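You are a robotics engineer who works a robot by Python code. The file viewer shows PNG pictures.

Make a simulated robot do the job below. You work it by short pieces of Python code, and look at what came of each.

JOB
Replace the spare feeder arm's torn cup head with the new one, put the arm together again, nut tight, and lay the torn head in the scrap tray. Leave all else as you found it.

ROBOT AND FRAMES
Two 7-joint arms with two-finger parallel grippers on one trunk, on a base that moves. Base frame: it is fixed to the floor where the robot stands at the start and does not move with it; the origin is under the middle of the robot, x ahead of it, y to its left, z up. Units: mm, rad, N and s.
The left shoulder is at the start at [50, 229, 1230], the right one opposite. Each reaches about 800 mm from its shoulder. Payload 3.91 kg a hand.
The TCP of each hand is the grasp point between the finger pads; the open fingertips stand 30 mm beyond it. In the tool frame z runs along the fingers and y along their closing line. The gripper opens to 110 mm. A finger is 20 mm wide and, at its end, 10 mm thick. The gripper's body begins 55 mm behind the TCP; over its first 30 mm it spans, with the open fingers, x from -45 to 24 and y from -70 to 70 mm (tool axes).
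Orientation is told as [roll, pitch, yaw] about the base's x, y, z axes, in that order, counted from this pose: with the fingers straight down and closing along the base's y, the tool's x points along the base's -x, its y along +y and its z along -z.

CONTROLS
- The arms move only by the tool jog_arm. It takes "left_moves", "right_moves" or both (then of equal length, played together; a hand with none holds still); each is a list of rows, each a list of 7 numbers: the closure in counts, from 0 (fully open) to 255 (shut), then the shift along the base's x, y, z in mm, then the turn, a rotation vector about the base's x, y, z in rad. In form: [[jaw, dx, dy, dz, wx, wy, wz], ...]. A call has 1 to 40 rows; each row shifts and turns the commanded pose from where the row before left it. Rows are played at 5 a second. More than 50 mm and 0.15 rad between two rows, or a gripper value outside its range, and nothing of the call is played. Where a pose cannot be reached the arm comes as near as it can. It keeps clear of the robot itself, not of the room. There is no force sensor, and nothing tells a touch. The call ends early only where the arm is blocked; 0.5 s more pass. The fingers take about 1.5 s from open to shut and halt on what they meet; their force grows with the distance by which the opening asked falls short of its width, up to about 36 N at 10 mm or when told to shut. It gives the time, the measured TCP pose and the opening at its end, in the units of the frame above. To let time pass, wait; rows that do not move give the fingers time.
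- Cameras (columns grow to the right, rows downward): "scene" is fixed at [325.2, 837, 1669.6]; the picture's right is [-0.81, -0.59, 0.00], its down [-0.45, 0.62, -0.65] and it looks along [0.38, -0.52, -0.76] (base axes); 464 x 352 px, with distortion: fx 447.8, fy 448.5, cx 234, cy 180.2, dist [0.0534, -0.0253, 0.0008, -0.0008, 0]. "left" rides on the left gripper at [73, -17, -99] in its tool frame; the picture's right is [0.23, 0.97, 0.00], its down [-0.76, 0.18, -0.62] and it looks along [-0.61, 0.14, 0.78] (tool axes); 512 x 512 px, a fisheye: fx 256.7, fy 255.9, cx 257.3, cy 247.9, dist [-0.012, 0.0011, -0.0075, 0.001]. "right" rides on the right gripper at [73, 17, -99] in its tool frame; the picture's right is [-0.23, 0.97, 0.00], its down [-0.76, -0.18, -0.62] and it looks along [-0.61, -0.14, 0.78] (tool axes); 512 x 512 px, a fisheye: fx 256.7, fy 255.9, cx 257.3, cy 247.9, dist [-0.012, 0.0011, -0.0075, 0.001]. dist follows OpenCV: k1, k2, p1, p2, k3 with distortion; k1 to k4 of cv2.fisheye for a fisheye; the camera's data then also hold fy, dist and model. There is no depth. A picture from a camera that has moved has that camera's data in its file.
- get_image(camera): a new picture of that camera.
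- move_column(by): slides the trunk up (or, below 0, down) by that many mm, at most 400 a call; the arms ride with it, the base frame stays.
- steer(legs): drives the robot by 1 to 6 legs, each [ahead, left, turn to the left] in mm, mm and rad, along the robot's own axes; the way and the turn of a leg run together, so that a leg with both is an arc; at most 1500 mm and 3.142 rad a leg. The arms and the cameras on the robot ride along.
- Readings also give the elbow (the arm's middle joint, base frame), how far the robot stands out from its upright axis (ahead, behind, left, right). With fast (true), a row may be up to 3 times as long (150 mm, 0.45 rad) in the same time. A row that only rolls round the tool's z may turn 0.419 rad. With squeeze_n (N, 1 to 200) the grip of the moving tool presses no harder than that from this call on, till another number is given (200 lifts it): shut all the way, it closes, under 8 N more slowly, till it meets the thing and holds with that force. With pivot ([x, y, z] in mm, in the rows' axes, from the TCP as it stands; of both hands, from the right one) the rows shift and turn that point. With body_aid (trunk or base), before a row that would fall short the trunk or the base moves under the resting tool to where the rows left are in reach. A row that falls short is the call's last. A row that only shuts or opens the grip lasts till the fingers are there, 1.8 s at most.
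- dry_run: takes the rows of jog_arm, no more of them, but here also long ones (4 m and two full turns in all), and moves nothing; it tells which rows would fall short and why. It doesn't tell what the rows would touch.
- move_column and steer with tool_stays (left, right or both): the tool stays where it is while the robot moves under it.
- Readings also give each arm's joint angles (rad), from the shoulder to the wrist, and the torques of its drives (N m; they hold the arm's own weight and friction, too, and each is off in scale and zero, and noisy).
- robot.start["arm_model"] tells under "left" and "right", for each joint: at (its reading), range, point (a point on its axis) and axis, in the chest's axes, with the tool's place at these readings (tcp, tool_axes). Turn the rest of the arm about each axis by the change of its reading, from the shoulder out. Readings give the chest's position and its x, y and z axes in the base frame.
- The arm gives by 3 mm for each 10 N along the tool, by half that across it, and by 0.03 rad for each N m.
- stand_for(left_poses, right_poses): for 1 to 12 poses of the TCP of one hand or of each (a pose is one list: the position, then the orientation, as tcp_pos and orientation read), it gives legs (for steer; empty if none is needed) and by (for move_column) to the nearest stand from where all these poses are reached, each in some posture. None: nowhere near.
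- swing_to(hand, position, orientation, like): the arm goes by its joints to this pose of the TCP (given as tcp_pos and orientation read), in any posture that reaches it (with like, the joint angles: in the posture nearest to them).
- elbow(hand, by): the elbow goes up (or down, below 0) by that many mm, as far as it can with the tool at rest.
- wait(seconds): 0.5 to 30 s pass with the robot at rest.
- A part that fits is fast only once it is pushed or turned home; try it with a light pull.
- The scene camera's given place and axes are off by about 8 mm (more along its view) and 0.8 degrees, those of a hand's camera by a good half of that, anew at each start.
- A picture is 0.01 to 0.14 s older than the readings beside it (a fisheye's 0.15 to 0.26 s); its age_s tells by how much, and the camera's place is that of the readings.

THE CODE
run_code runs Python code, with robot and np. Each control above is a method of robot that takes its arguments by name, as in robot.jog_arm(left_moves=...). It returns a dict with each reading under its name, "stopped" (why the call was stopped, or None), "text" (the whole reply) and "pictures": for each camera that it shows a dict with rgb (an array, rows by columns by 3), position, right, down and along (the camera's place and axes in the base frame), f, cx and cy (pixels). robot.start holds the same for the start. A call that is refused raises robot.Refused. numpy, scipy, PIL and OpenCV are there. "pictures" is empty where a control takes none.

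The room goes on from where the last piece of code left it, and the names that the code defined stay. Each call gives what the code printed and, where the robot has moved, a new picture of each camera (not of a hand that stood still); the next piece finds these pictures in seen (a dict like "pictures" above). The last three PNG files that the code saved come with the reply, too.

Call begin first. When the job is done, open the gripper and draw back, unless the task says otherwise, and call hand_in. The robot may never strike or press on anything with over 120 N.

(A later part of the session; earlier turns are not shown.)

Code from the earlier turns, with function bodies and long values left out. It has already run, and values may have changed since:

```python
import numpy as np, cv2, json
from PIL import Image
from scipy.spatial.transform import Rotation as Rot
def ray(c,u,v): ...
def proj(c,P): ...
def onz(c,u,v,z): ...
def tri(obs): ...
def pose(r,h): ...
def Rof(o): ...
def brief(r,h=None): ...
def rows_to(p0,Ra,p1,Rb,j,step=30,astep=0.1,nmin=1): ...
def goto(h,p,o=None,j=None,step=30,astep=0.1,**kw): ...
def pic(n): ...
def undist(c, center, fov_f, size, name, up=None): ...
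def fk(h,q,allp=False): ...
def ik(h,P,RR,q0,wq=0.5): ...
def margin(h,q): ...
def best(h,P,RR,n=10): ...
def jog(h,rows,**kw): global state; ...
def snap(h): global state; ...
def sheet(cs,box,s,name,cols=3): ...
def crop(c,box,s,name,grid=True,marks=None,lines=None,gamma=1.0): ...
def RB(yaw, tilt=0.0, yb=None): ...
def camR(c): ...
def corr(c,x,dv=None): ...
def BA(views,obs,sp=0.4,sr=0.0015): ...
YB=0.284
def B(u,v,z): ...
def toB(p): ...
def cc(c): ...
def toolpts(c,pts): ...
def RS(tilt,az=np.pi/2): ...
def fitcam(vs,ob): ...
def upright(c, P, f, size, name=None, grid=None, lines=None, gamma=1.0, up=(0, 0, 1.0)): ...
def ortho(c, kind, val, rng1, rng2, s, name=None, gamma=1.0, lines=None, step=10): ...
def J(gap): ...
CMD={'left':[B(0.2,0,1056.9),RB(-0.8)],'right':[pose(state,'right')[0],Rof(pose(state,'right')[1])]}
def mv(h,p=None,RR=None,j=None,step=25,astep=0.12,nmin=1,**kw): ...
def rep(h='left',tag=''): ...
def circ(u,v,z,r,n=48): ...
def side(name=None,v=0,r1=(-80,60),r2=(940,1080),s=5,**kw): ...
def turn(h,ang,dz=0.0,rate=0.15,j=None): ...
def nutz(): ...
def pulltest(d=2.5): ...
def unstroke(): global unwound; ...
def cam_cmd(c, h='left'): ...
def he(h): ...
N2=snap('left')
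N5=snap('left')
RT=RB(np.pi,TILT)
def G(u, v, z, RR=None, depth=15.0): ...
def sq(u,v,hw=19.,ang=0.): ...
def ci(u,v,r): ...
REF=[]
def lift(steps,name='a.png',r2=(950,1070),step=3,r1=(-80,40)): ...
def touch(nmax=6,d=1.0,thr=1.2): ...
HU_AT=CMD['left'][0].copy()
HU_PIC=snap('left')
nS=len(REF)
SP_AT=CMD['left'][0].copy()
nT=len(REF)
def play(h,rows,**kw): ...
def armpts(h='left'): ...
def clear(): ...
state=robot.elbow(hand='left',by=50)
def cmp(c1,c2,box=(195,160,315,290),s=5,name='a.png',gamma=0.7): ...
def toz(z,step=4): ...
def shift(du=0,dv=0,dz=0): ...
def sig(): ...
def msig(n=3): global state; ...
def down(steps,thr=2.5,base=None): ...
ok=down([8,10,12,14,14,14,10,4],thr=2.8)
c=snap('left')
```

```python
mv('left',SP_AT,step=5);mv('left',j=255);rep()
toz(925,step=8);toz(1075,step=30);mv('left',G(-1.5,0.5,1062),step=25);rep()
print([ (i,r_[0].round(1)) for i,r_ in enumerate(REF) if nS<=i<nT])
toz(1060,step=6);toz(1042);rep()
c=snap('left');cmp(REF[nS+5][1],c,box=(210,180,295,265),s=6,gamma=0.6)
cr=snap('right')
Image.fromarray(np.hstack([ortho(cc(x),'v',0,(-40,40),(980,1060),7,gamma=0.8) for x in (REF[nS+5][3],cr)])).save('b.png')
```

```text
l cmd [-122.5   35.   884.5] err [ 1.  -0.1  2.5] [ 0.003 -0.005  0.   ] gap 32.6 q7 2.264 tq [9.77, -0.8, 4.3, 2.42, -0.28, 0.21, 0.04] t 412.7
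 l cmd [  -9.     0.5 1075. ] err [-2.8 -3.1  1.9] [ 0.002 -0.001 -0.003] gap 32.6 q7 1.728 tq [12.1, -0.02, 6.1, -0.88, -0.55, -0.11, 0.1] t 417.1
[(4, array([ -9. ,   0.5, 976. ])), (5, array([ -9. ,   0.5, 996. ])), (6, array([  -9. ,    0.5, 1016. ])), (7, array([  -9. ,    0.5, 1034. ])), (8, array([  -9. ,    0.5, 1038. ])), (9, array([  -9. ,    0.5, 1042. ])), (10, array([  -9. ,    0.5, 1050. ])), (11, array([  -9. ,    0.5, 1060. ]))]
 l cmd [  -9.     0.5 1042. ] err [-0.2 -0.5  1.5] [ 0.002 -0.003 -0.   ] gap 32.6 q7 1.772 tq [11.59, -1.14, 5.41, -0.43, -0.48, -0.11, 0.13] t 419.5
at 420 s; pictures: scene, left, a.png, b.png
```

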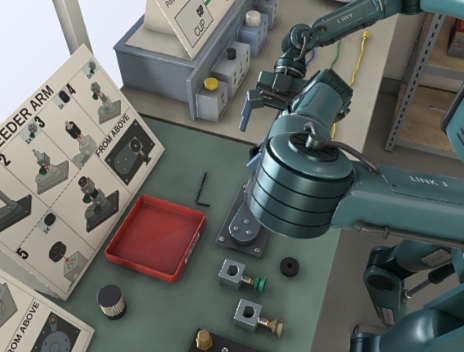

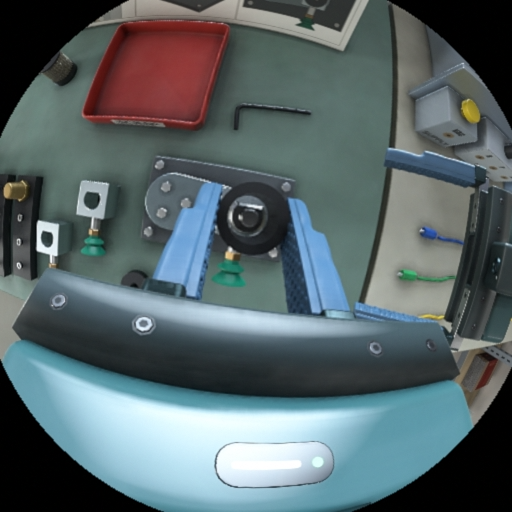

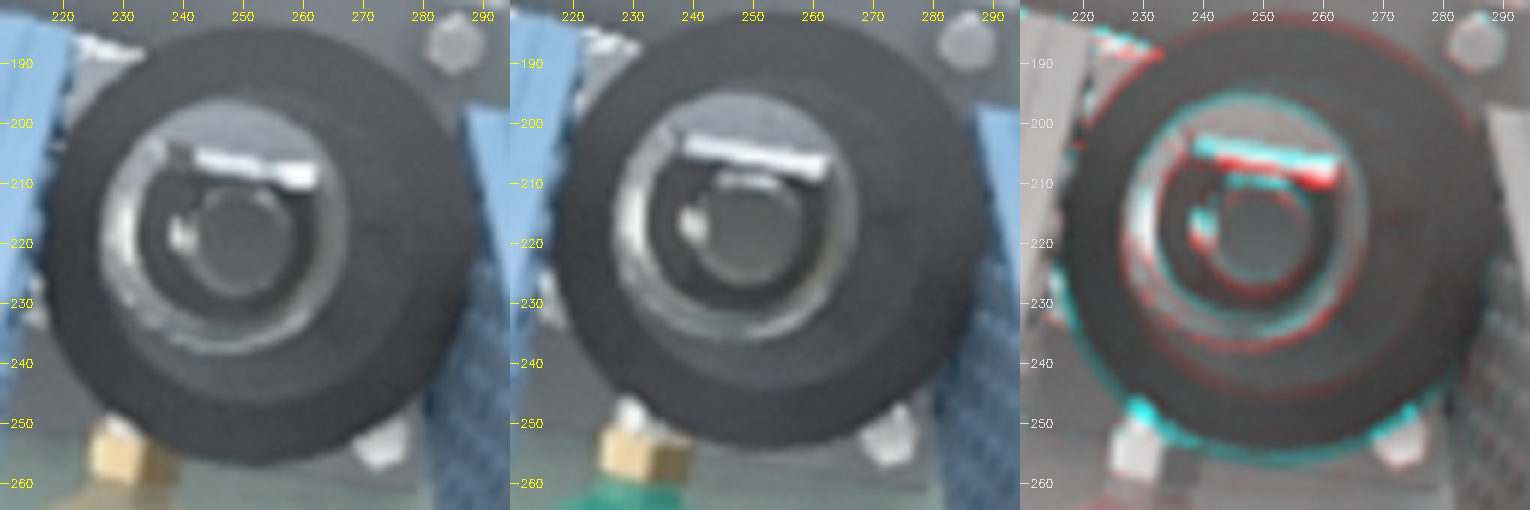

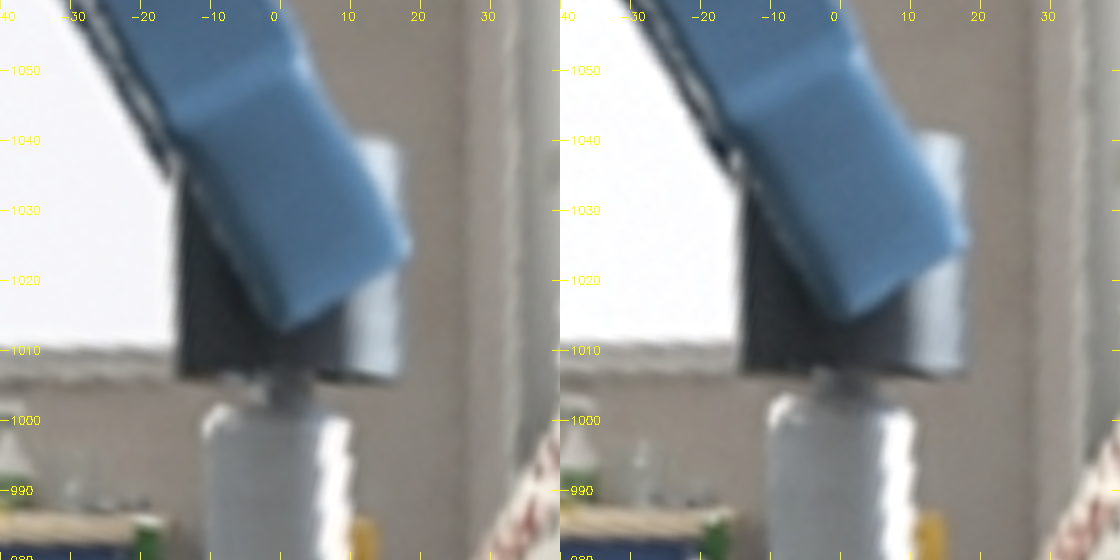

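```python
ok=down([3,2,2,2,3,6,12,14,14,8],thr=2.8)
if ok: print(touch(10,thr=1.8))
side(r1=(-90,50),r2=(890,1030),s=5,gamma=0.7,name='b.png',v=-16);
```

```text
d=-0.43 l cmd [  -9.     0.5 1039. ] err [1.  0.1 1.5] [ 0.002 -0.003 -0.   ] gap 32.6 q7 1.775 tq [12.33, -1.06, 5.95, -0.5, -0.43, 0.01, 0.04] t 422.7
d=-0.46 l cmd [  -9.     0.5 1037. ] err [-0.4 -0.2  1. ] [ 0.002 -0.003 -0.   ] gap 32.6 q7 1.778 tq [11.74, -1.16, 5.76, -0.61, -0.46, 0.0, 0.12] t 423.7
d=-0.81 l cmd [  -9.     0.5 1035. ] err [-0.7 -0.3  0.7] [ 0.002 -0.003 -0.   ] gap 32.6 q7 1.782 tq [11.8, -0.9, 5.7, -0.7, -0.5, 0.07, 0.06] t 424.6
d=-0.25 l cmd [  -9.     0.5 1033. ] err [-0.3 -1.2  1.5] [ 0.002 -0.003 -0.   ] gap 32.6 q7 1.785 tq [11.66, -0.27, 6.18, -0.52, -0.51, -0.01, 0.05] t 425.6
d=-0.52 l cmd [  -9.     0.5 1030. ] err [-0.4 -0.1  0.5] [ 0.002 -0.003 -0.   ] gap 32.6 q7 1.789 tq [11.64, -0.96, 5.77, -0.51, -0.4, 0.03, 0.04] t 426.9
d=-0.32 l cmd [  -9.     0.5 1024. ] err [ 0.7 -0.8  1.2] [ 0.002 -0.003 -0.   ] gap 32.6 q7 1.798 tq [11.86, -0.96, 6.05, -0.51, -0.4, 0.05, 0.04] t 428.5
d=0.30 l cmd [  -9.     0.5 1012. ] err [-0.3 -1.   2.3] [ 0.003 -0.002  0.   ] gap 32.6 q7 1.806 tq [12.38, -0.54, 5.94, -1.44, -0.8, 0.24, 0.07] t 430.2
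d=0.17 l cmd [ -9.    0.5 998. ] err [-0.4 -0.4  0.6] [ 0.002 -0.005 -0.   ] gap 32.6 q7 1.836 tq [12.29, -0.67, 5.73, -0.32, -0.47, -0.02, 0.04] t 432.2
d=0.23 l cmd [ -9.    0.5 984. ] err [ 0.2 -0.9  1.3] [ 0.002 -0.005 -0.   ] gap 32.6 q7 1.852 tq [12.69, -1.1, 5.93, 0.0, -0.45, 0.09, 0.05] t 434.2
d=-0.39 l cmd [ -9.    0.5 976. ] err [-1.2  0.6  1.4] [ 0.002 -0.005 -0.   ] gap 32.6 q7 1.861 tq [12.24, -1.25, 5.5, 0.24, -0.39, 0.05, 0.03] t 435.9
d=-0.11 l cmd [ -9.    0.5 975. ] err [-2.  -0.3  2. ] [ 0.002 -0.005 -0.   ] gap 32.6 q7 1.862 tq [12.11, -0.69, 5.78, 0.27, -0.45, -0.01, 0.04] t 438.9
d=0.18 l cmd [ -9.    0.5 974. ] err [-1.1 -1.2  1.7] [ 0.002 -0.005 -0.   ] gap 32.6 q7 1.862 tq [12.12, -0.98, 5.9, 0.43, -0.43, 0.05, 0.08] t 440.4
d=0.02 l cmd [ -9.    0.5 973. ] err [-1.2 -1.1  3.7] [ 0.002 -0.005 -0.   ] gap 32.6 q7 1.864 tq [12.33, -0.84, 5.76, 0.04, -0.48, -0.04, 0.06] t 441.9
d=0.17 l cmd [ -9.    0.5 972. ] err [-0.5 -0.7  0.9] [ 0.002 -0.005 -0.   ] gap 32.6 q7 1.864 tq [12.17, -1.09, 6.11, 0.17, -0.4, 0.04, 0.04] t 443.4
d=0.05 l cmd [ -9.    0.5 971. ] err [ 0.  -0.2  1.1] [ 0.002 -0.005 -0.   ] gap 32.6 q7 1.866 tq [12.16, -0.94, 5.86, 0.3, -0.41, 0.0, 0.09] t 444.8
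d=-1.77 l cmd [ -9.    0.5 970. ] err [ 0.5 -0.1  1.9] [-0.    -0.005 -0.001] gap 32.6 q7 1.864 tq [11.14, -0.5, 4.96, 0.09, -0.22, 0.05, 0.07] t 446.2
d=-3.00 l cmd [ -9.    0.5 969. ] err [ 0.5 -0.1  2.9] [-0.001 -0.006  0.   ] gap 32.6 q7 1.866 tq [10.2, -1.27, 4.19, 0.46, -0.01, -0.15, 0.03] t 447.7
True
at 448 s; pictures: scene, left, b.png
```

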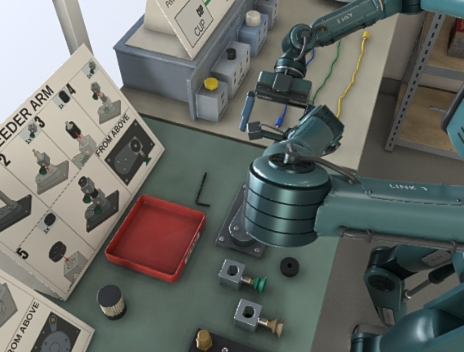

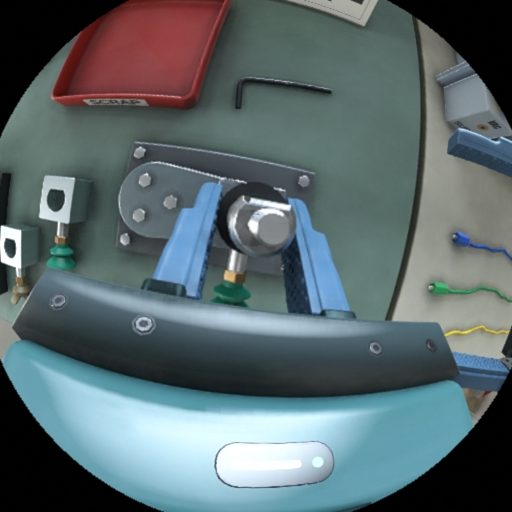

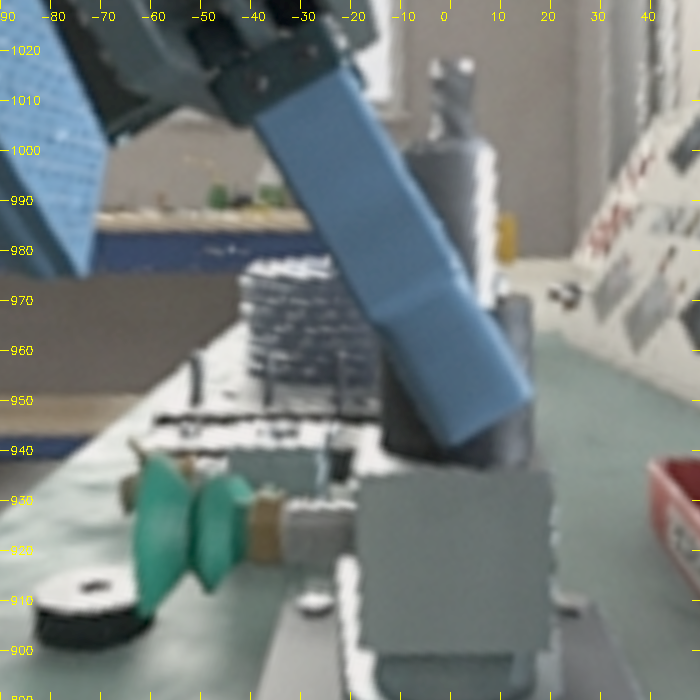

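```python
shift(dz=1.3);mv('left',j=J(54),nmin=4);rep()
toz(1068,step=12)
mv('left',G(-10,170,1055),RT,j=J(58));mv('left',G(-10,170,915),step=25);rep()
mv('left',HU_AT,step=8);rep()
c=snap('left');cmp(HU_PIC,c,s=4)
```

```text
l cmd [ -9.    0.5 970.3] err [-0.3 -1.3  0.9] [-0.    -0.005 -0.002] gap 53.8 q7 1.868 tq [11.62, -1.45, 5.76, 0.45, -0.4, -0.02, 0.09] t 449.9
 l cmd [-17.5 170.  928. ] err [-1.2 -1.   2.1] [-0.    -0.005 -0.002] gap 57.7 q7 1.536 tq [10.11, -1.4, 5.74, 1.71, -0.32, -0.16, 0.05] t 455.8
 l cmd [-17.5 170.  884.7] err [-2.3 -0.6  0.9] [-0.    -0.005 -0.002] gap 57.7 q7 1.606 tq [9.81, 0.07, 5.06, 1.87, -0.26, -0.24, 0.03] t 457.4
at 458 s; pictures: scene, left, a.png
```

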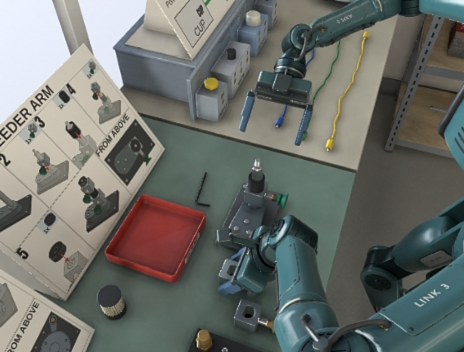

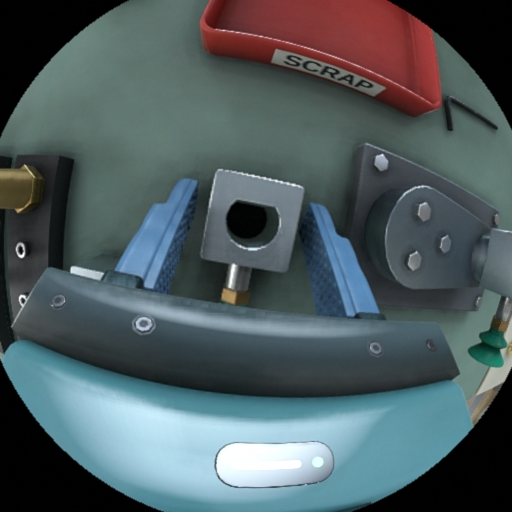

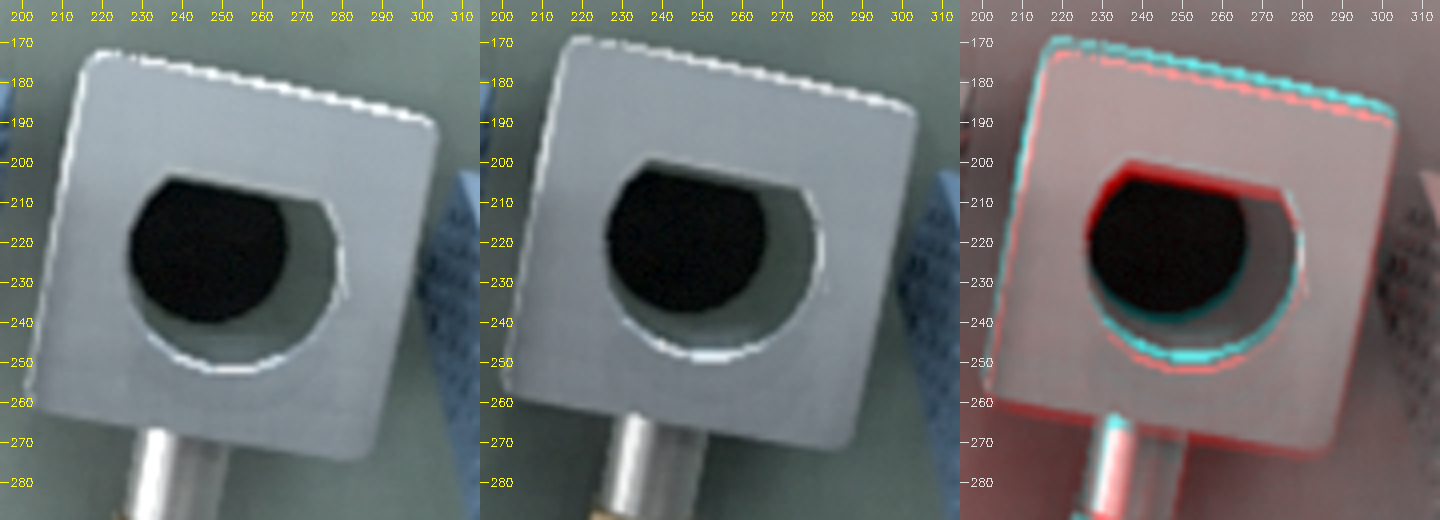

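```python
shift(1.5,0.4,0);mv('left',j=255);rep()
toz(925,step=8);toz(1075,step=30);mv('left',G(0.5,0.8,1062),step=25);rep()
print([ (i,r_[0].round(1)) for i,r_ in enumerate(REF) if i<nS])
toz(1061,step=6);toz(1043);rep()
c=snap('left');cmp(REF[1][1],c,box=(210,180,295,265),s=6,gamma=0.7)
cr=snap('right')
Image.fromarray(np.hstack([ortho(cc(x),'v',0,(-40,40),(980,1060),7,gamma=0.8) for x in (REF[1][3],cr)])).save('b.png')
```

```text
l cmd [-16.  170.4 884.7] err [-1.5 -0.9  0.8] [-0.001 -0.003 -0.003] gap 39.7 q7 1.597 tq [10.09, -1.2, 5.27, 1.67, -0.36, -0.17, 0.06] t 459.4
 l cmd [  -7.     0.8 1075. ] err [-0.6  1.   2.3] [ 0.001 -0.005 -0.002] gap 39.7 q7 1.689 tq [11.62, -0.49, 6.62, -0.87, -0.63, -0.15, -0.02] t 464.3
[(0, array([  -8.2,    0.2, 1039. ])), (1, array([  -8.2,    0.2, 1043. ])), (2, array([  -8.2,    0.2, 1051. ])), (3, array([  -8.2,    0.2, 1061. ]))]
 l cmd [  -7.     0.8 1043. ] err [-0.8 -1.7  2. ] [ 0.001 -0.005 -0.001] gap 39.7 q7 1.738 tq [11.25, -0.8, 6.35, -0.57, -0.63, -0.1, 0.01] t 466.6
at 468 s; pictures: scene, left, a.png, b.png
```

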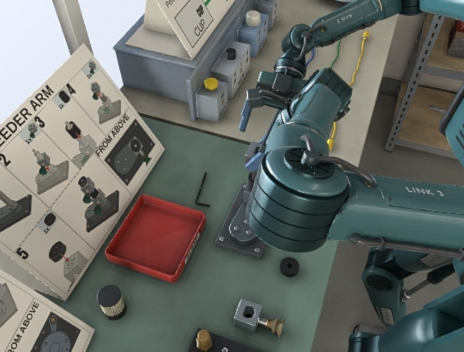

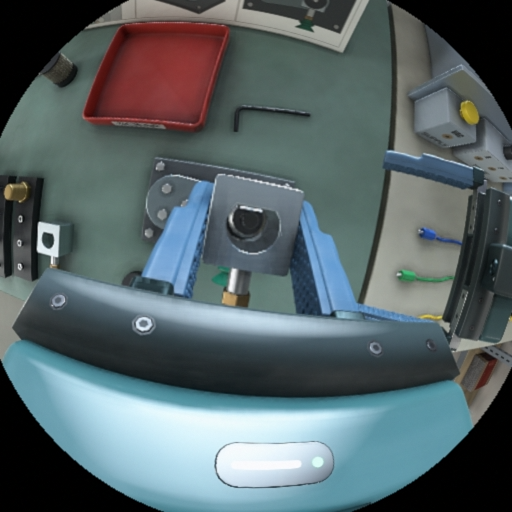

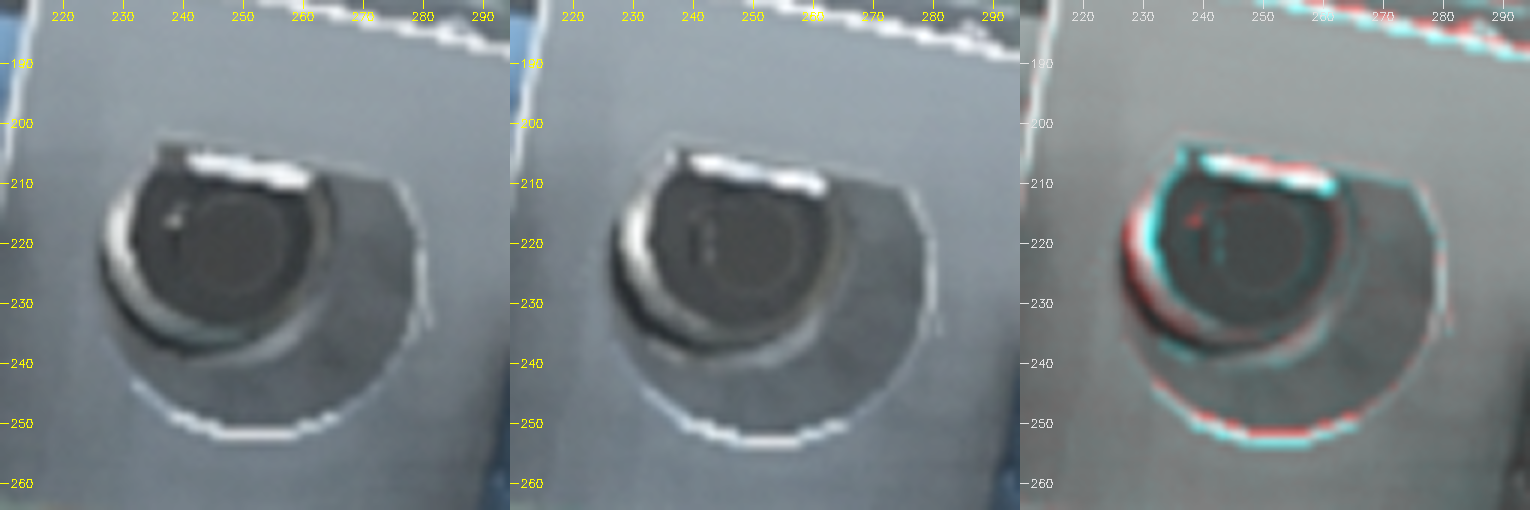

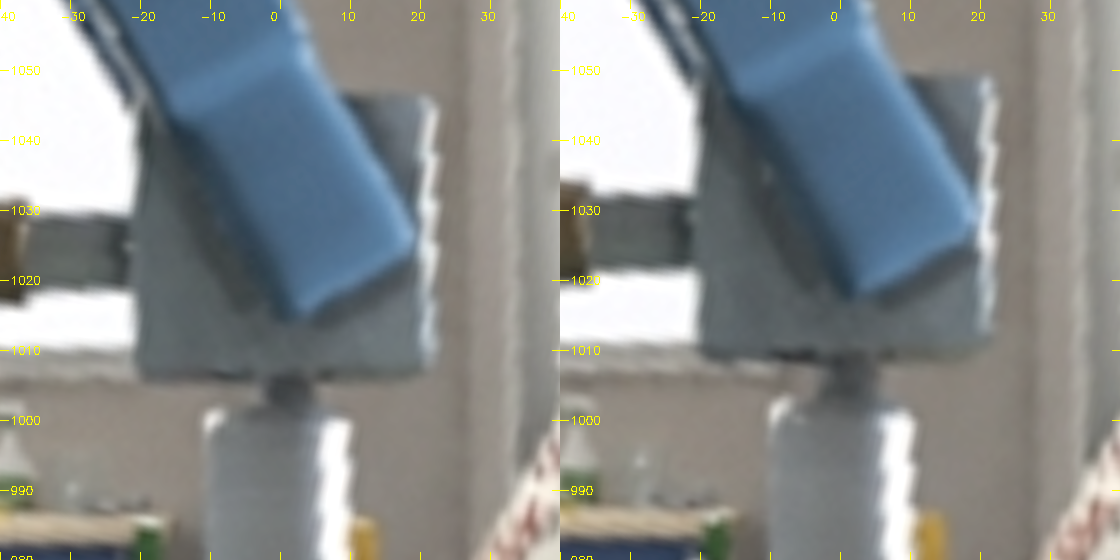

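```python
shift(0.6,-0.9,-2)
ok=down([2,2,2,2,3,6,8,6],thr=2.8)
if ok: print(touch(12,thr=1.8))
side(r1=(-90,50),r2=(890,1030),s=5,gamma=0.7,name='b.png',v=-20);
```

```text
d=-0.17 l cmd [  -6.4   -0.1 1039. ] err [-0.7  0.8  2.8] [ 0.001 -0.005 -0.001] gap 39.7 q7 1.742 tq [12.41, -1.03, 6.64, -0.61, -0.55, -0.04, 0.09] t 470.2
d=-0.26 l cmd [  -6.4   -0.1 1037. ] err [-1.2  0.5  2.9] [ 0.001 -0.005 -0.001] gap 39.7 q7 1.744 tq [12.13, -1.01, 6.43, -0.37, -0.53, -0.04, 0.08] t 471.2
d=-0.70 l cmd [  -6.4   -0.1 1035. ] err [0.1 0.6 2.3] [ 0.001 -0.005 -0.001] gap 39.7 q7 1.745 tq [12.18, -0.32, 6.3, -0.54, -0.49, 0.0, 0.07] t 472.3
d=-1.03 l cmd [  -6.4   -0.1 1033. ] err [-1.   0.   2.5] [ 0.001 -0.007 -0.001] gap 39.7 q7 1.751 tq [11.74, -1.28, 6.01, -0.09, -0.21, -0.01, 0.05] t 473.8
d=-1.22 l cmd [  -6.4   -0.1 1030. ] err [-1.1 -0.2  2.5] [-0.001 -0.007 -0.001] gap 39.7 q7 1.758 tq [11.52, -1.91, 6.19, 0.27, -0.04, -0.2, 0.04] t 475.0
d=-1.43 l cmd [  -6.4   -0.1 1024. ] err [ 0.  -0.7  2.2] [-0.001 -0.004  0.   ] gap 39.7 q7 1.763 tq [11.51, -1.75, 6.03, 1.22, 0.11, -0.36, 0.05] t 476.4
d=-1.36 l cmd [  -6.4   -0.1 1016. ] err [-0.2 -0.1  2. ] [-0.001 -0.004  0.   ] gap 39.7 q7 1.772 tq [11.47, -1.36, 5.99, 1.17, 0.05, -0.27, 0.03] t 478.0
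d=-2.24 l cmd [  -6.4   -0.1 1010. ] err [-0.2 -0.   1.6] [-0.001 -0.005  0.   ] gap 39.7 q7 1.78 tq [10.9, -2.4, 5.77, 1.38, 0.43, -0.35, 0.02] t 479.5
d=-0.78 l cmd [  -6.4   -0.1 1009. ] err [-0.1  0.3  2.1] [-0.003 -0.002  0.001] gap 39.7 q7 1.778 tq [11.11, -1.31, 5.46, 1.51, 0.26, -0.06, 0.03] t 482.3
d=-0.35 l cmd [  -6.4   -0.1 1008. ] err [-0.   0.2  1.5] [-0.003 -0.002  0.001] gap 39.7 q7 1.78 tq [11.49, -1.32, 5.82, 1.57, 0.23, -0.13, 0.0] t 483.7
d=-0.69 l cmd [  -6.4   -0.1 1007. ] err [0.3 0.2 2.8] [-0.002 -0.004  0.001] gap 39.7 q7 1.784 tq [11.07, -2.26, 5.87, 1.31, 0.43, -0.33, 0.03] t 485.2
d=-0.33 l cmd [  -6.4   -0.1 1006. ] err [ 0.2 -0.5  2. ] [ 0.    -0.004  0.002] gap 39.7 q7 1.785 tq [10.74, -2.66, 6.09, 1.78, 0.37, -0.52, 0.05] t 486.8
d=-0.08 l cmd [  -6.4   -0.1 1005. ] err [0.9 0.8 2.2] [ 0.003 -0.004  0.003] gap 39.7 q7 1.784 tq [11.51, -2.12, 6.08, 1.04, 0.06, -0.37, 0.04] t 488.3
d=0.05 l cmd [  -6.4   -0.1 1004. ] err [0.9 0.8 3.2] [ 0.003 -0.004  0.003] gap 39.7 q7 1.784 tq [10.98, -1.83, 6.28, 1.11, 0.11, -0.35, 0.05] t 489.6
d=-0.24 l cmd [  -6.4   -0.1 1003. ] err [0.9 0.8 3.9] [ 0.003 -0.004  0.003] gap 39.7 q7 1.784 tq [11.25, -1.68, 6.38, 1.29, 0.01, -0.41, 0.06] t 490.9
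d=-0.93 l cmd [  -6.4   -0.1 1002. ] err [0.7 0.6 3.1] [-0.003 -0.004  0.001] gap 39.7 q7 1.787 tq [10.98, -1.43, 5.56, 1.1, 0.3, -0.05, 0.06] t 492.5
d=-0.49 l cmd [  -6.4   -0.1 1001. ] err [-0.3 -0.2  3.2] [ 0.    -0.003  0.002] gap 39.7 q7 1.787 tq [11.04, -2.37, 5.57, 1.5, 0.15, -0.4, 0.07] t 493.9
d=-0.34 l cmd [  -6.4   -0.1 1000. ] err [-0.3 -0.2  4.2] [ 0.    -0.003  0.002] gap 39.7 q7 1.787 tq [10.76, -1.74, 5.69, 1.36, 0.16, -0.44, 0.04] t 495.1
d=-2.98 l cmd [ -6.4  -0.1 999. ] err [-0.4 -0.1  5.2] [ 0.    -0.003  0.004] gap 39.7 q7 1.787 tq [9.25, -2.2, 4.58, 1.73, 0.42, -0.67, 0.11] t 496.5
True
at 497 s; pictures: scene, left, b.png
```

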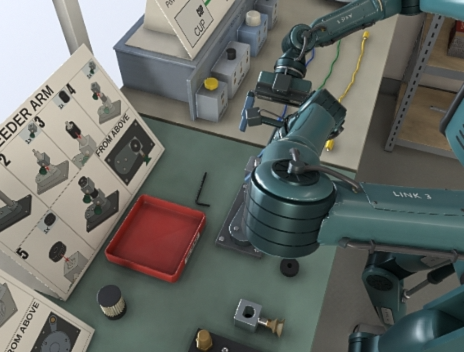

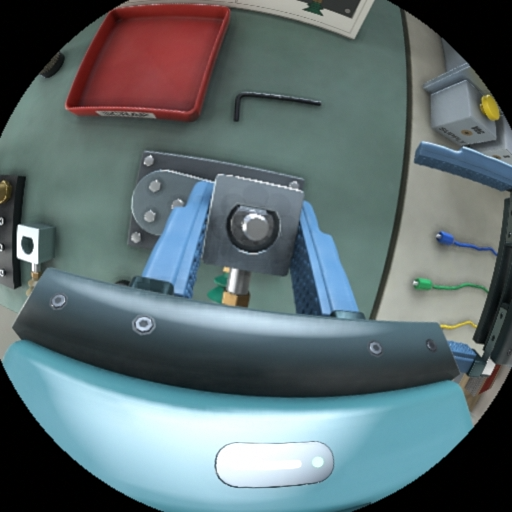

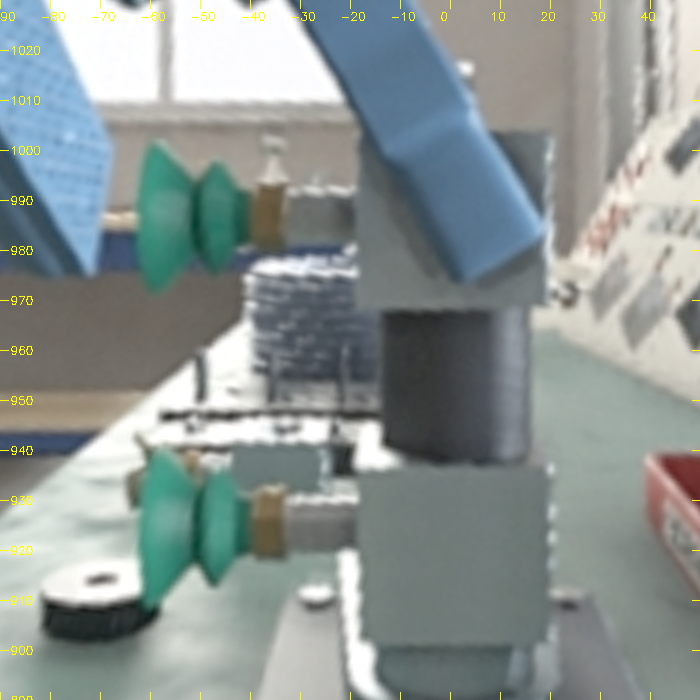

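```python
shift(dz=2);mv('left',j=J(58),nmin=4);rep()
toz(1075,step=12);rep()
CMD['left'][0]=CMD['left'][0]+B(-0.6,0,2)-B(0,0,0)
CMD['left'][1]=Rot.from_rotvec(Rot.from_rotvec([0,0,YB]).apply([0.0,-0.004,0])).as_matrix()@CMD['left'][1]
mv('left',B(-110,110,1075),RB(np.pi),j=J(56));toz(915,step=25);rep()
toz(884,step=8);rep()
c=snap('left');cmp(N5,c,s=4,gamma=0.55)
ortho(cam_cmd(c),'z',866.5,(-140,-80),(-140,-80),10,'b.png',lines=[ci(-110,110,18),ci(-110,110,4.6)],step=5,gamma=0.55);
```

```text
l cmd [  -6.4   -0.1 1001. ] err [-1.3 -0.9  2.8] [ 0.    -0.003  0.004] gap 58.3 q7 1.799 tq [11.66, -1.26, 5.78, 0.0, -0.46, 0.02, 0.05] t 498.9
 l cmd [  -6.4   -0.1 1075. ] err [-1.6  0.4  4.1] [ 0.    -0.003  0.004] gap 58.3 q7 1.693 tq [11.04, -1.16, 5.89, -1.03, -0.53, -0.05, 0.09] t 500.9
 l cmd [-110.  110.  915.] err [ 0.4 -1.9  0.6] [-0.001  0.001 -0.001] gap 56.0 q7 1.417 tq [10.27, -1.01, 4.92, 0.91, -0.05, -0.22, 0.04] t 505.0
 l cmd [-110.  110.  884.] err [0.6 0.  0.6] [-0.001  0.001 -0.001] gap 56.0 q7 1.422 tq [10.51, -0.92, 5.06, 1.76, 0.02, -0.21, 0.07] t 506.1
at 507 s; pictures: scene, left, a.png, b.png
```

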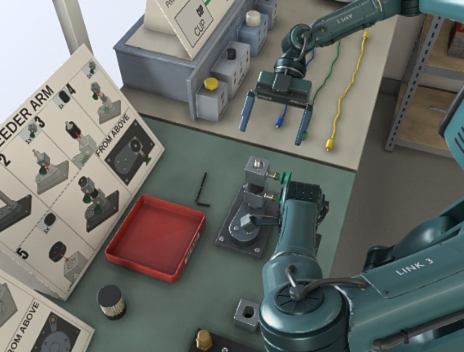

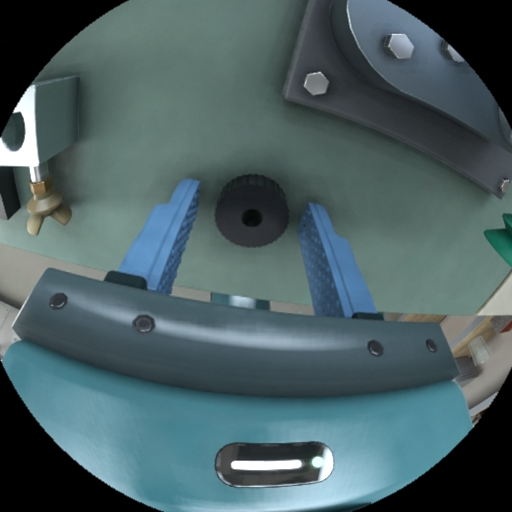

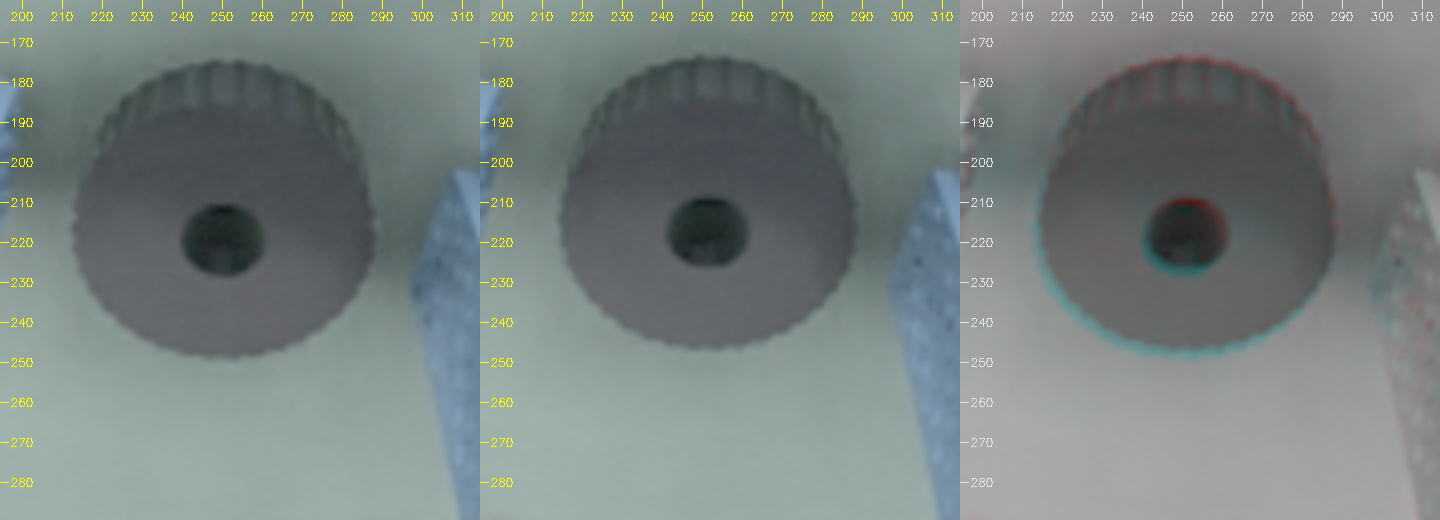

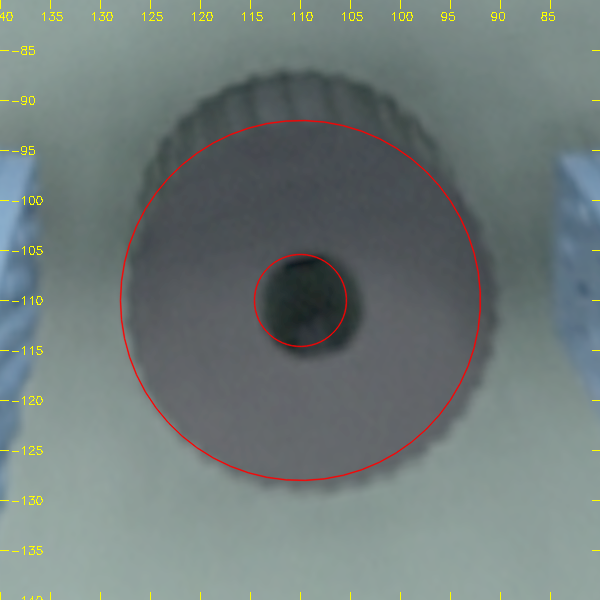

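```python
mv('left',B(-110.4,109.3,881.5));mv('left',j=255);rep()
toz(905,step=8);toz(1080,step=30);mv('left',B(0.2,0.2,1080));toz(1056,step=8);rep()
cA=snap('left');a=side(r1=(-40,40),r2=(995,1060),s=8,gamma=0.8);kA=cam_cmd(cA)
turn('left',np.pi/2,rate=0.25);rep()
cB=snap('left');b=side(r1=(-40,40),r2=(995,1060),s=8,gamma=0.8);kB=cam_cmd(cB)
L_=[sq(0,0,20),ci(0,0,11.5)]
Image.fromarray(np.vstack([np.hstack([a,b]),np.hstack([ortho(k,'z',1003,(-40,40),(-32,33),8,lines=L_,step=5,gamma=0.7) for k in (kA,kB)])])).save('a.png')
cmp(N2,cB,s=4,box=(195,140,315,260),gamma=0.6,name='b.png')
```

```text
l cmd [-110.4  109.3  881.5] err [1.  0.1 1. ] [-0.001  0.003  0.001] gap 36.3 q7 1.428 tq [9.85, -1.07, 4.89, 1.35, 0.06, -0.15, 0.08] t 507.9
 l cmd [   0.2    0.2 1056. ] err [-0.3  0.2  1. ] [-0.     0.001  0.001] gap 36.3 q7 1.232 tq [12.97, -1.2, 6.35, -0.8, -0.01, -0.26, 0.05] t 513.4
 l cmd [   0.2    0.2 1056. ] err [ 0.2 -0.   0.3] [-0.002 -0.     0.002] gap 36.3 q7 2.782 tq [13.82, 0.09, 6.44, -0.93, 0.09, -0.1, 0.08] t 516.2
at 517 s; pictures: scene, left, a.png, b.png
```

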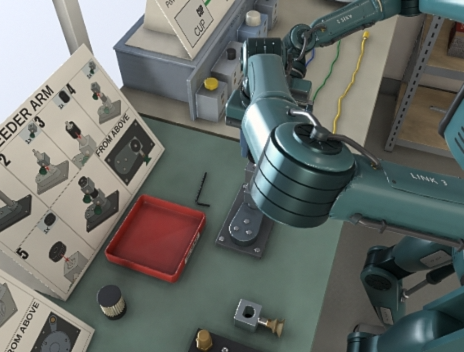

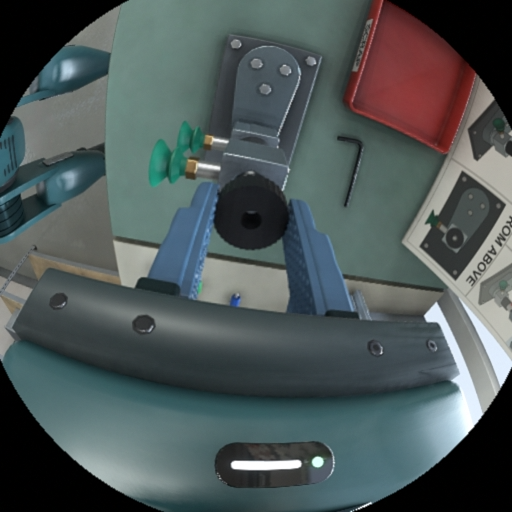

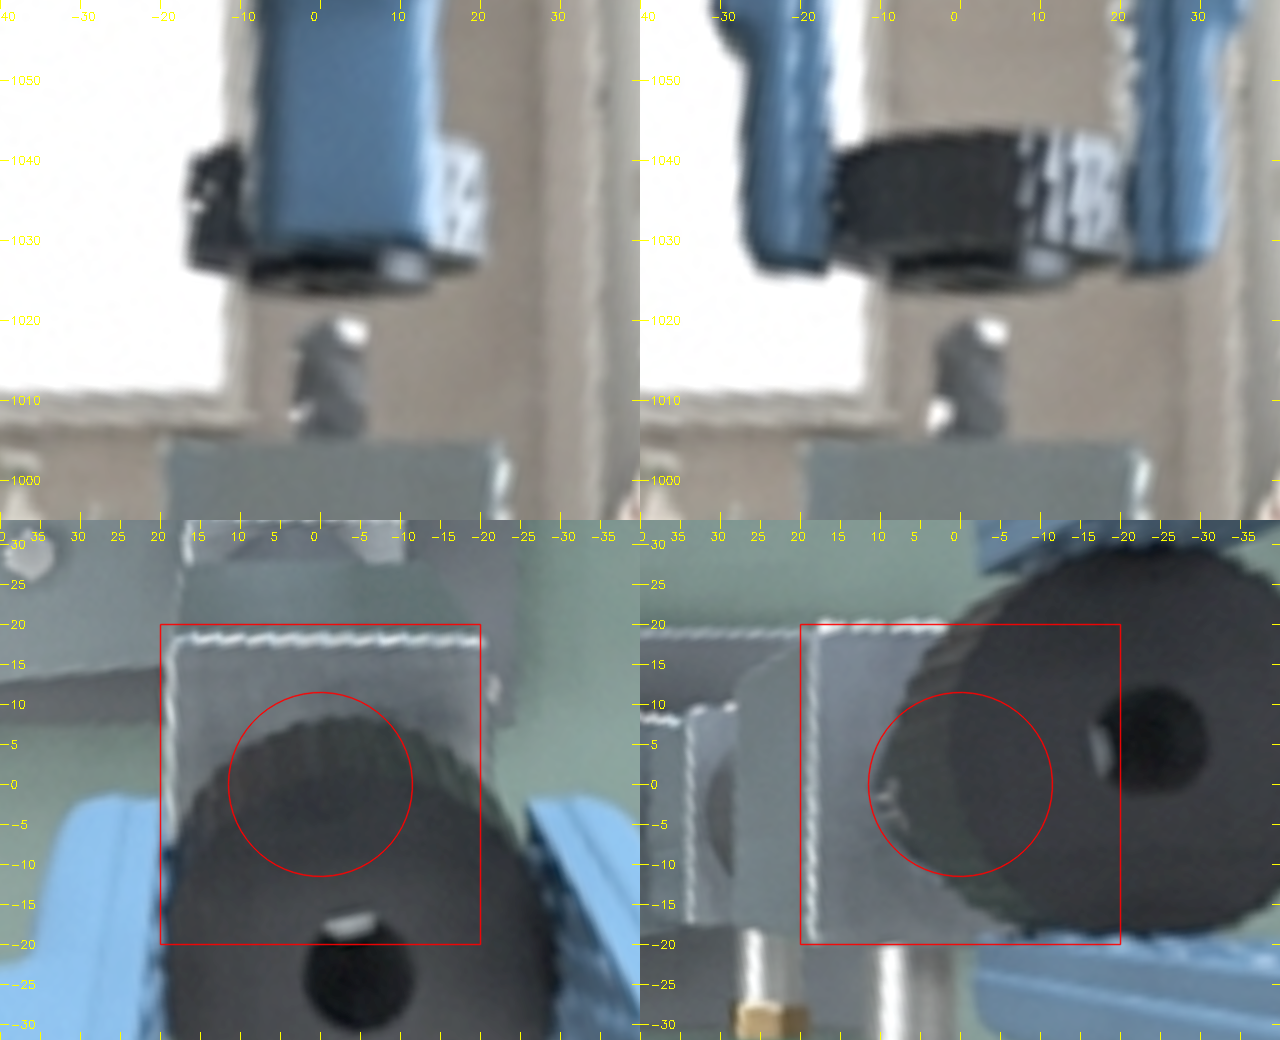

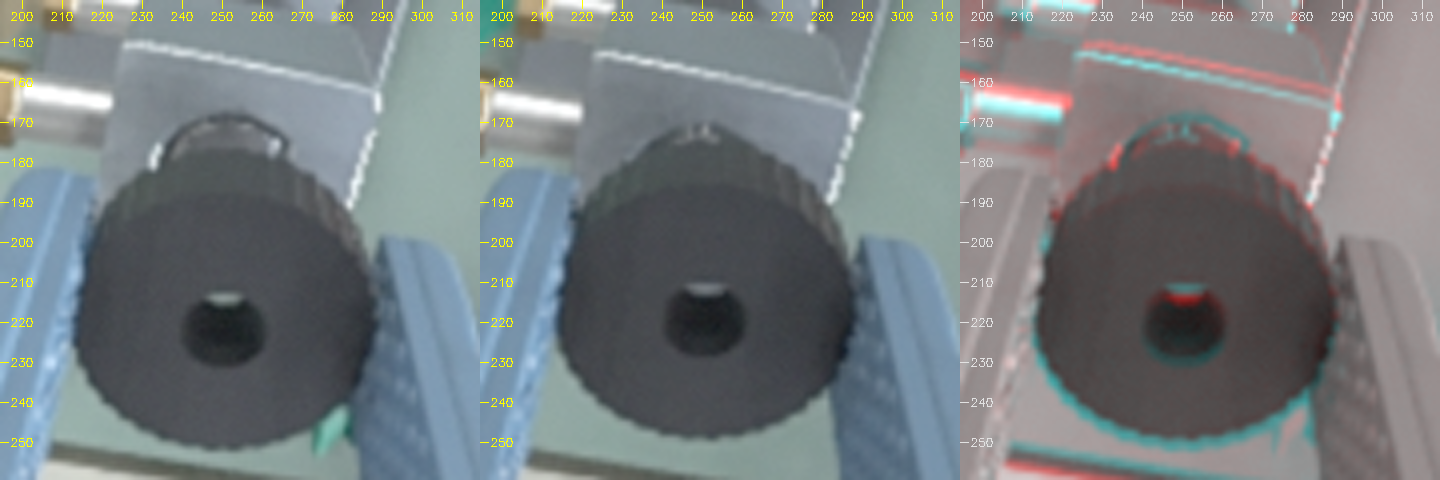

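```python
shift(-0.7,-0.8,-2)
ok=down([2,1.5,1.5,2,2,2],thr=2.2)
if ok: print(touch(6,thr=1.6))
a=side(r1=(-40,40),r2=(995,1060),s=8,gamma=0.8)
c=snap('left');b=crop(c,(195,150,315,254),5,None,gamma=0.55)
Image.fromarray(np.hstack([a,b])).save('a.png');print(nutz())
```

```text
d=-0.36 l cmd [  -0.5   -0.6 1052. ] err [ 0.3 -0.1 -0.4] [-0.002 -0.001 -0.001] gap 36.3 q7 2.786 tq [13.46, -0.17, 6.66, -1.69, 0.07, -0.12, 0.09] t 519.8
d=-0.08 l cmd [  -0.5   -0.6 1050.5] err [-1.5 -0.2  1.2] [-0.002 -0.003 -0.001] gap 36.3 q7 2.787 tq [13.6, -1.08, 6.44, -1.11, 0.04, -0.13, 0.11] t 520.8
d=-0.57 l cmd [  -0.5   -0.6 1049. ] err [-1.   0.5  0.4] [-0.001 -0.005 -0.001] gap 36.3 q7 2.791 tq [12.92, -1.71, 6.67, -0.79, 0.49, -0.16, 0.07] t 521.9
d=-0.59 l cmd [  -0.5   -0.6 1047. ] err [-0.2  0.4  1.6] [-0.002 -0.003 -0.001] gap 36.3 q7 2.789 tq [12.96, -0.77, 6.42, -1.18, 0.12, -0.1, 0.09] t 522.9
d=-0.12 l cmd [  -0.5   -0.6 1045. ] err [0.1 0.1 0.7] [-0.002 -0.001 -0.001] gap 36.3 q7 2.791 tq [13.74, -1.12, 6.35, -1.13, 0.09, -0.11, 0.07] t 523.9
d=0.05 l cmd [  -0.5   -0.6 1043. ] err [ 0.1  0.7 -0.2] [-0.002 -0.003 -0.001] gap 36.3 q7 2.791 tq [13.64, -1.05, 6.57, -0.89, 0.13, -0.15, 0.08] t 525.1
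d=-0.75 l cmd [  -0.5   -0.6 1042. ] err [0.4 1.  0.1] [-0.002 -0.001 -0.001] gap 36.3 q7 2.791 tq [13.54, -0.77, 6.44, -1.13, 0.07, -0.11, 0.02] t 527.9
d=-0.93 l cmd [  -0.5   -0.6 1041. ] err [0.4 0.8 0. ] [-0.002 -0.001 -0.001] gap 36.3 q7 2.791 tq [12.97, -1.64, 6.32, -0.69, 0.23, -0.3, 0.1] t 529.5
d=-2.65 l cmd [  -0.5   -0.6 1040. ] err [0.4 0.8 1. ] [-0.002 -0.001 -0.001] gap 36.3 q7 2.789 tq [12.1, -1.05, 5.28, -0.62, 0.13, -0.2, 0.08] t 530.9
True
(np.float64(1027.8), np.float64(1010.6))
at 532 s; pictures: scene, left, a.png
```

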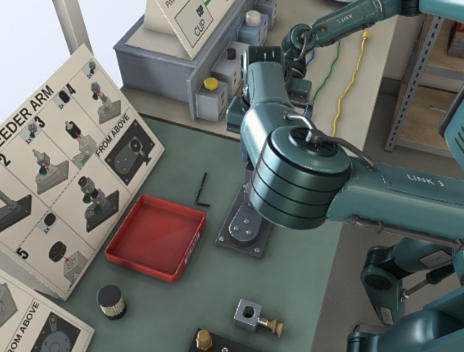

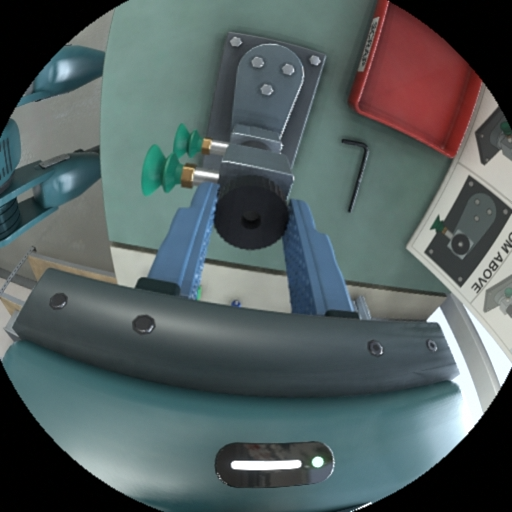

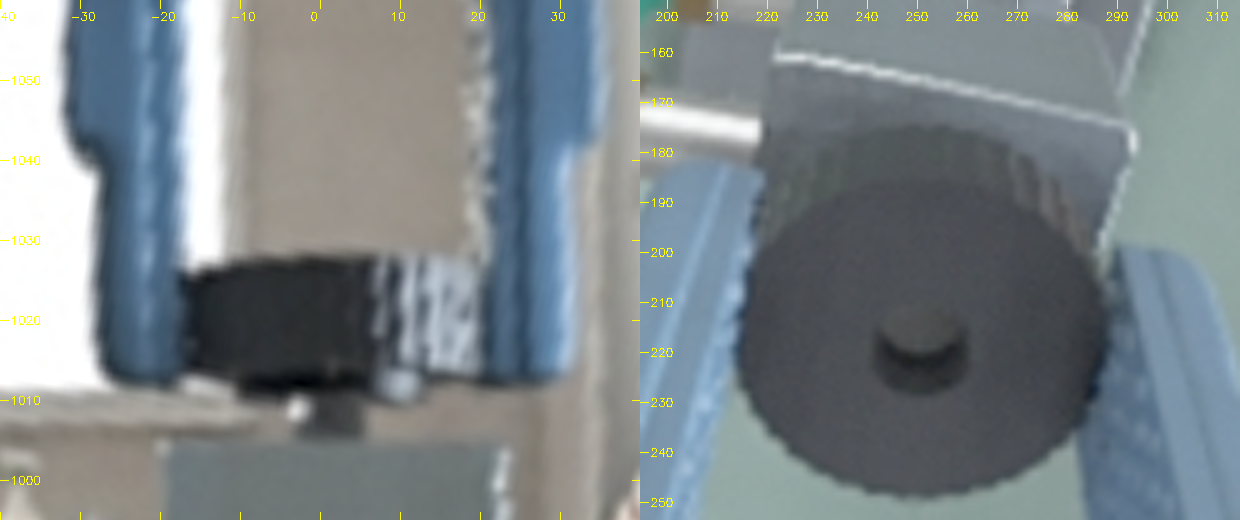

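```python
wound=0
for a in (np.pi/2,np.pi/2,np.pi):
    turn('left',-a,dz=-a*0.25,rate=0.15);wound+=a;rep()
print(nutz())
turn('left',-0.0001) if False else None
a=side(r1=(-40,40),r2=(995,1060),s=8,gamma=0.8)
c=snap('left');b=crop(c,(195,150,315,254),5,None,gamma=0.55)
Image.fromarray(np.hstack([a,b])).save('a.png')
```

```text
l cmd [  -0.5   -0.6 1039.6] err [0.4 0.9 1.1] [-0.     0.001  0.008] gap 36.3 q7 1.248 tq [11.7, -0.87, 5.99, -0.55, 0.03, -0.12, 0.01] t 535.1
 l cmd [  -0.5   -0.6 1039.2] err [0.6 2.  3. ] [ 0.002 -0.    -0.001] gap 36.3 q7 -0.319 tq [12.73, -0.56, 6.67, -0.26, 0.04, -0.14, -0.02] t 537.8
NOTE: left hand out of reach, approached as far as the arm can: row 19 (row 19: joint 7 at its end (1 is at the shoulder); short by 0.0 mm and 0.14 rad)
STOPPED None
 l cmd [  -0.5   -0.6 1038.4] err [0.4 0.5 2.1] [-0.002  0.001  0.439] gap 36.3 q7 -3.011 tq [13.92, -1.27, 7.43, 0.04, 0.11, 0.01, 0.02] t 541.8
Traceback (most recent call last):
  File "code66", line 4, in <module>
    turn('left',-a,dz=-a*0.25,rate=0.15);wound+=a;rep()
    ~~~~^^^^^^^^^^^^^^^^^^^^^^^^^^^^^^^^
  File "code23", line 3, in turn
    n=int(np.ceil(abs(ang)/rate));return play(h,[[jaw[h] if j is None else j,0,0,dz/n,0,0,ang/n]]*n)
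                                         ~~~~^^^^^^^^^^^^^^^^^^^^^^^^^^^^^^^^^^^^^^^^^^^^^^^^^^^^^^^
  File "code48", line 8, in play
    rep(h);raise RuntimeError('fell short or blocked')
           ^^^^^^^^^^^^^^^^^^^^^^^^^^^^^^^^^^^^^^^^^^^
RuntimeError: fell short or blocked
at 542 s; pictures: scene, left
```

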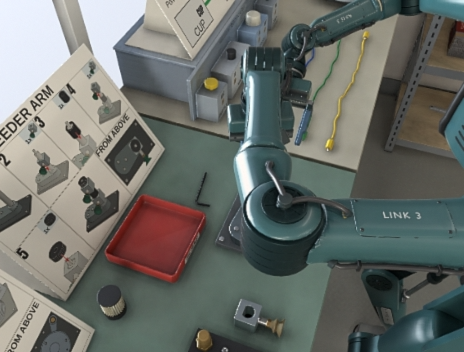

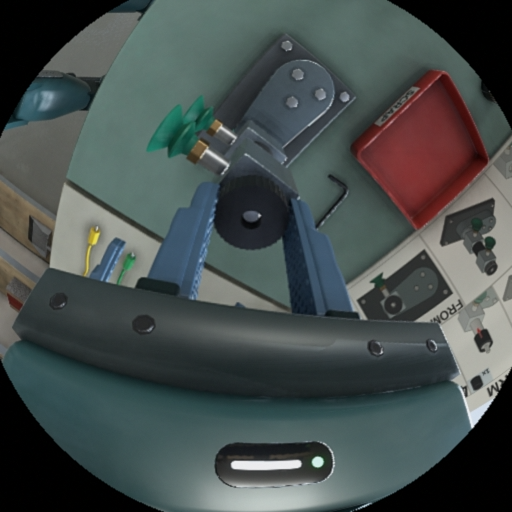

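```python
wound=2*np.pi-0.439
CMD['left'][1]=Rot.from_rotvec([0,0,0.439]).as_matrix()@CMD['left'][1]
mv('left',j=J(52),nmin=3);rep()
turn('left',wound,rate=0.35);rep()
print(nutz())
a=side(r1=(-40,40),r2=(995,1060),s=8,gamma=0.8)
c=snap('left');b=crop(c,(195,150,315,254),5,None,gamma=0.55)
Image.fromarray(np.hstack([a,b])).save('a.png')
```

```text
l cmd [  -0.5   -0.6 1038.4] err [0.5 0.6 2.2] [-0.002  0.    -0.   ] gap 52.3 q7 -3.012 tq [13.1, -1.45, 6.42, 0.21, 0.03, -0.1, 0.07] t 542.7
 l cmd [  -0.5   -0.6 1038.4] err [-0.5  1.   3.7] [-0.003  0.006  0.002] gap 52.3 q7 2.829 tq [12.83, -1.31, 6.71, -0.4, 0.1, -0.02, -0.03] t 546.8
(np.float64(1026.2), np.float64(1008.4))
at 548 s; pictures: scene, left, a.png
```

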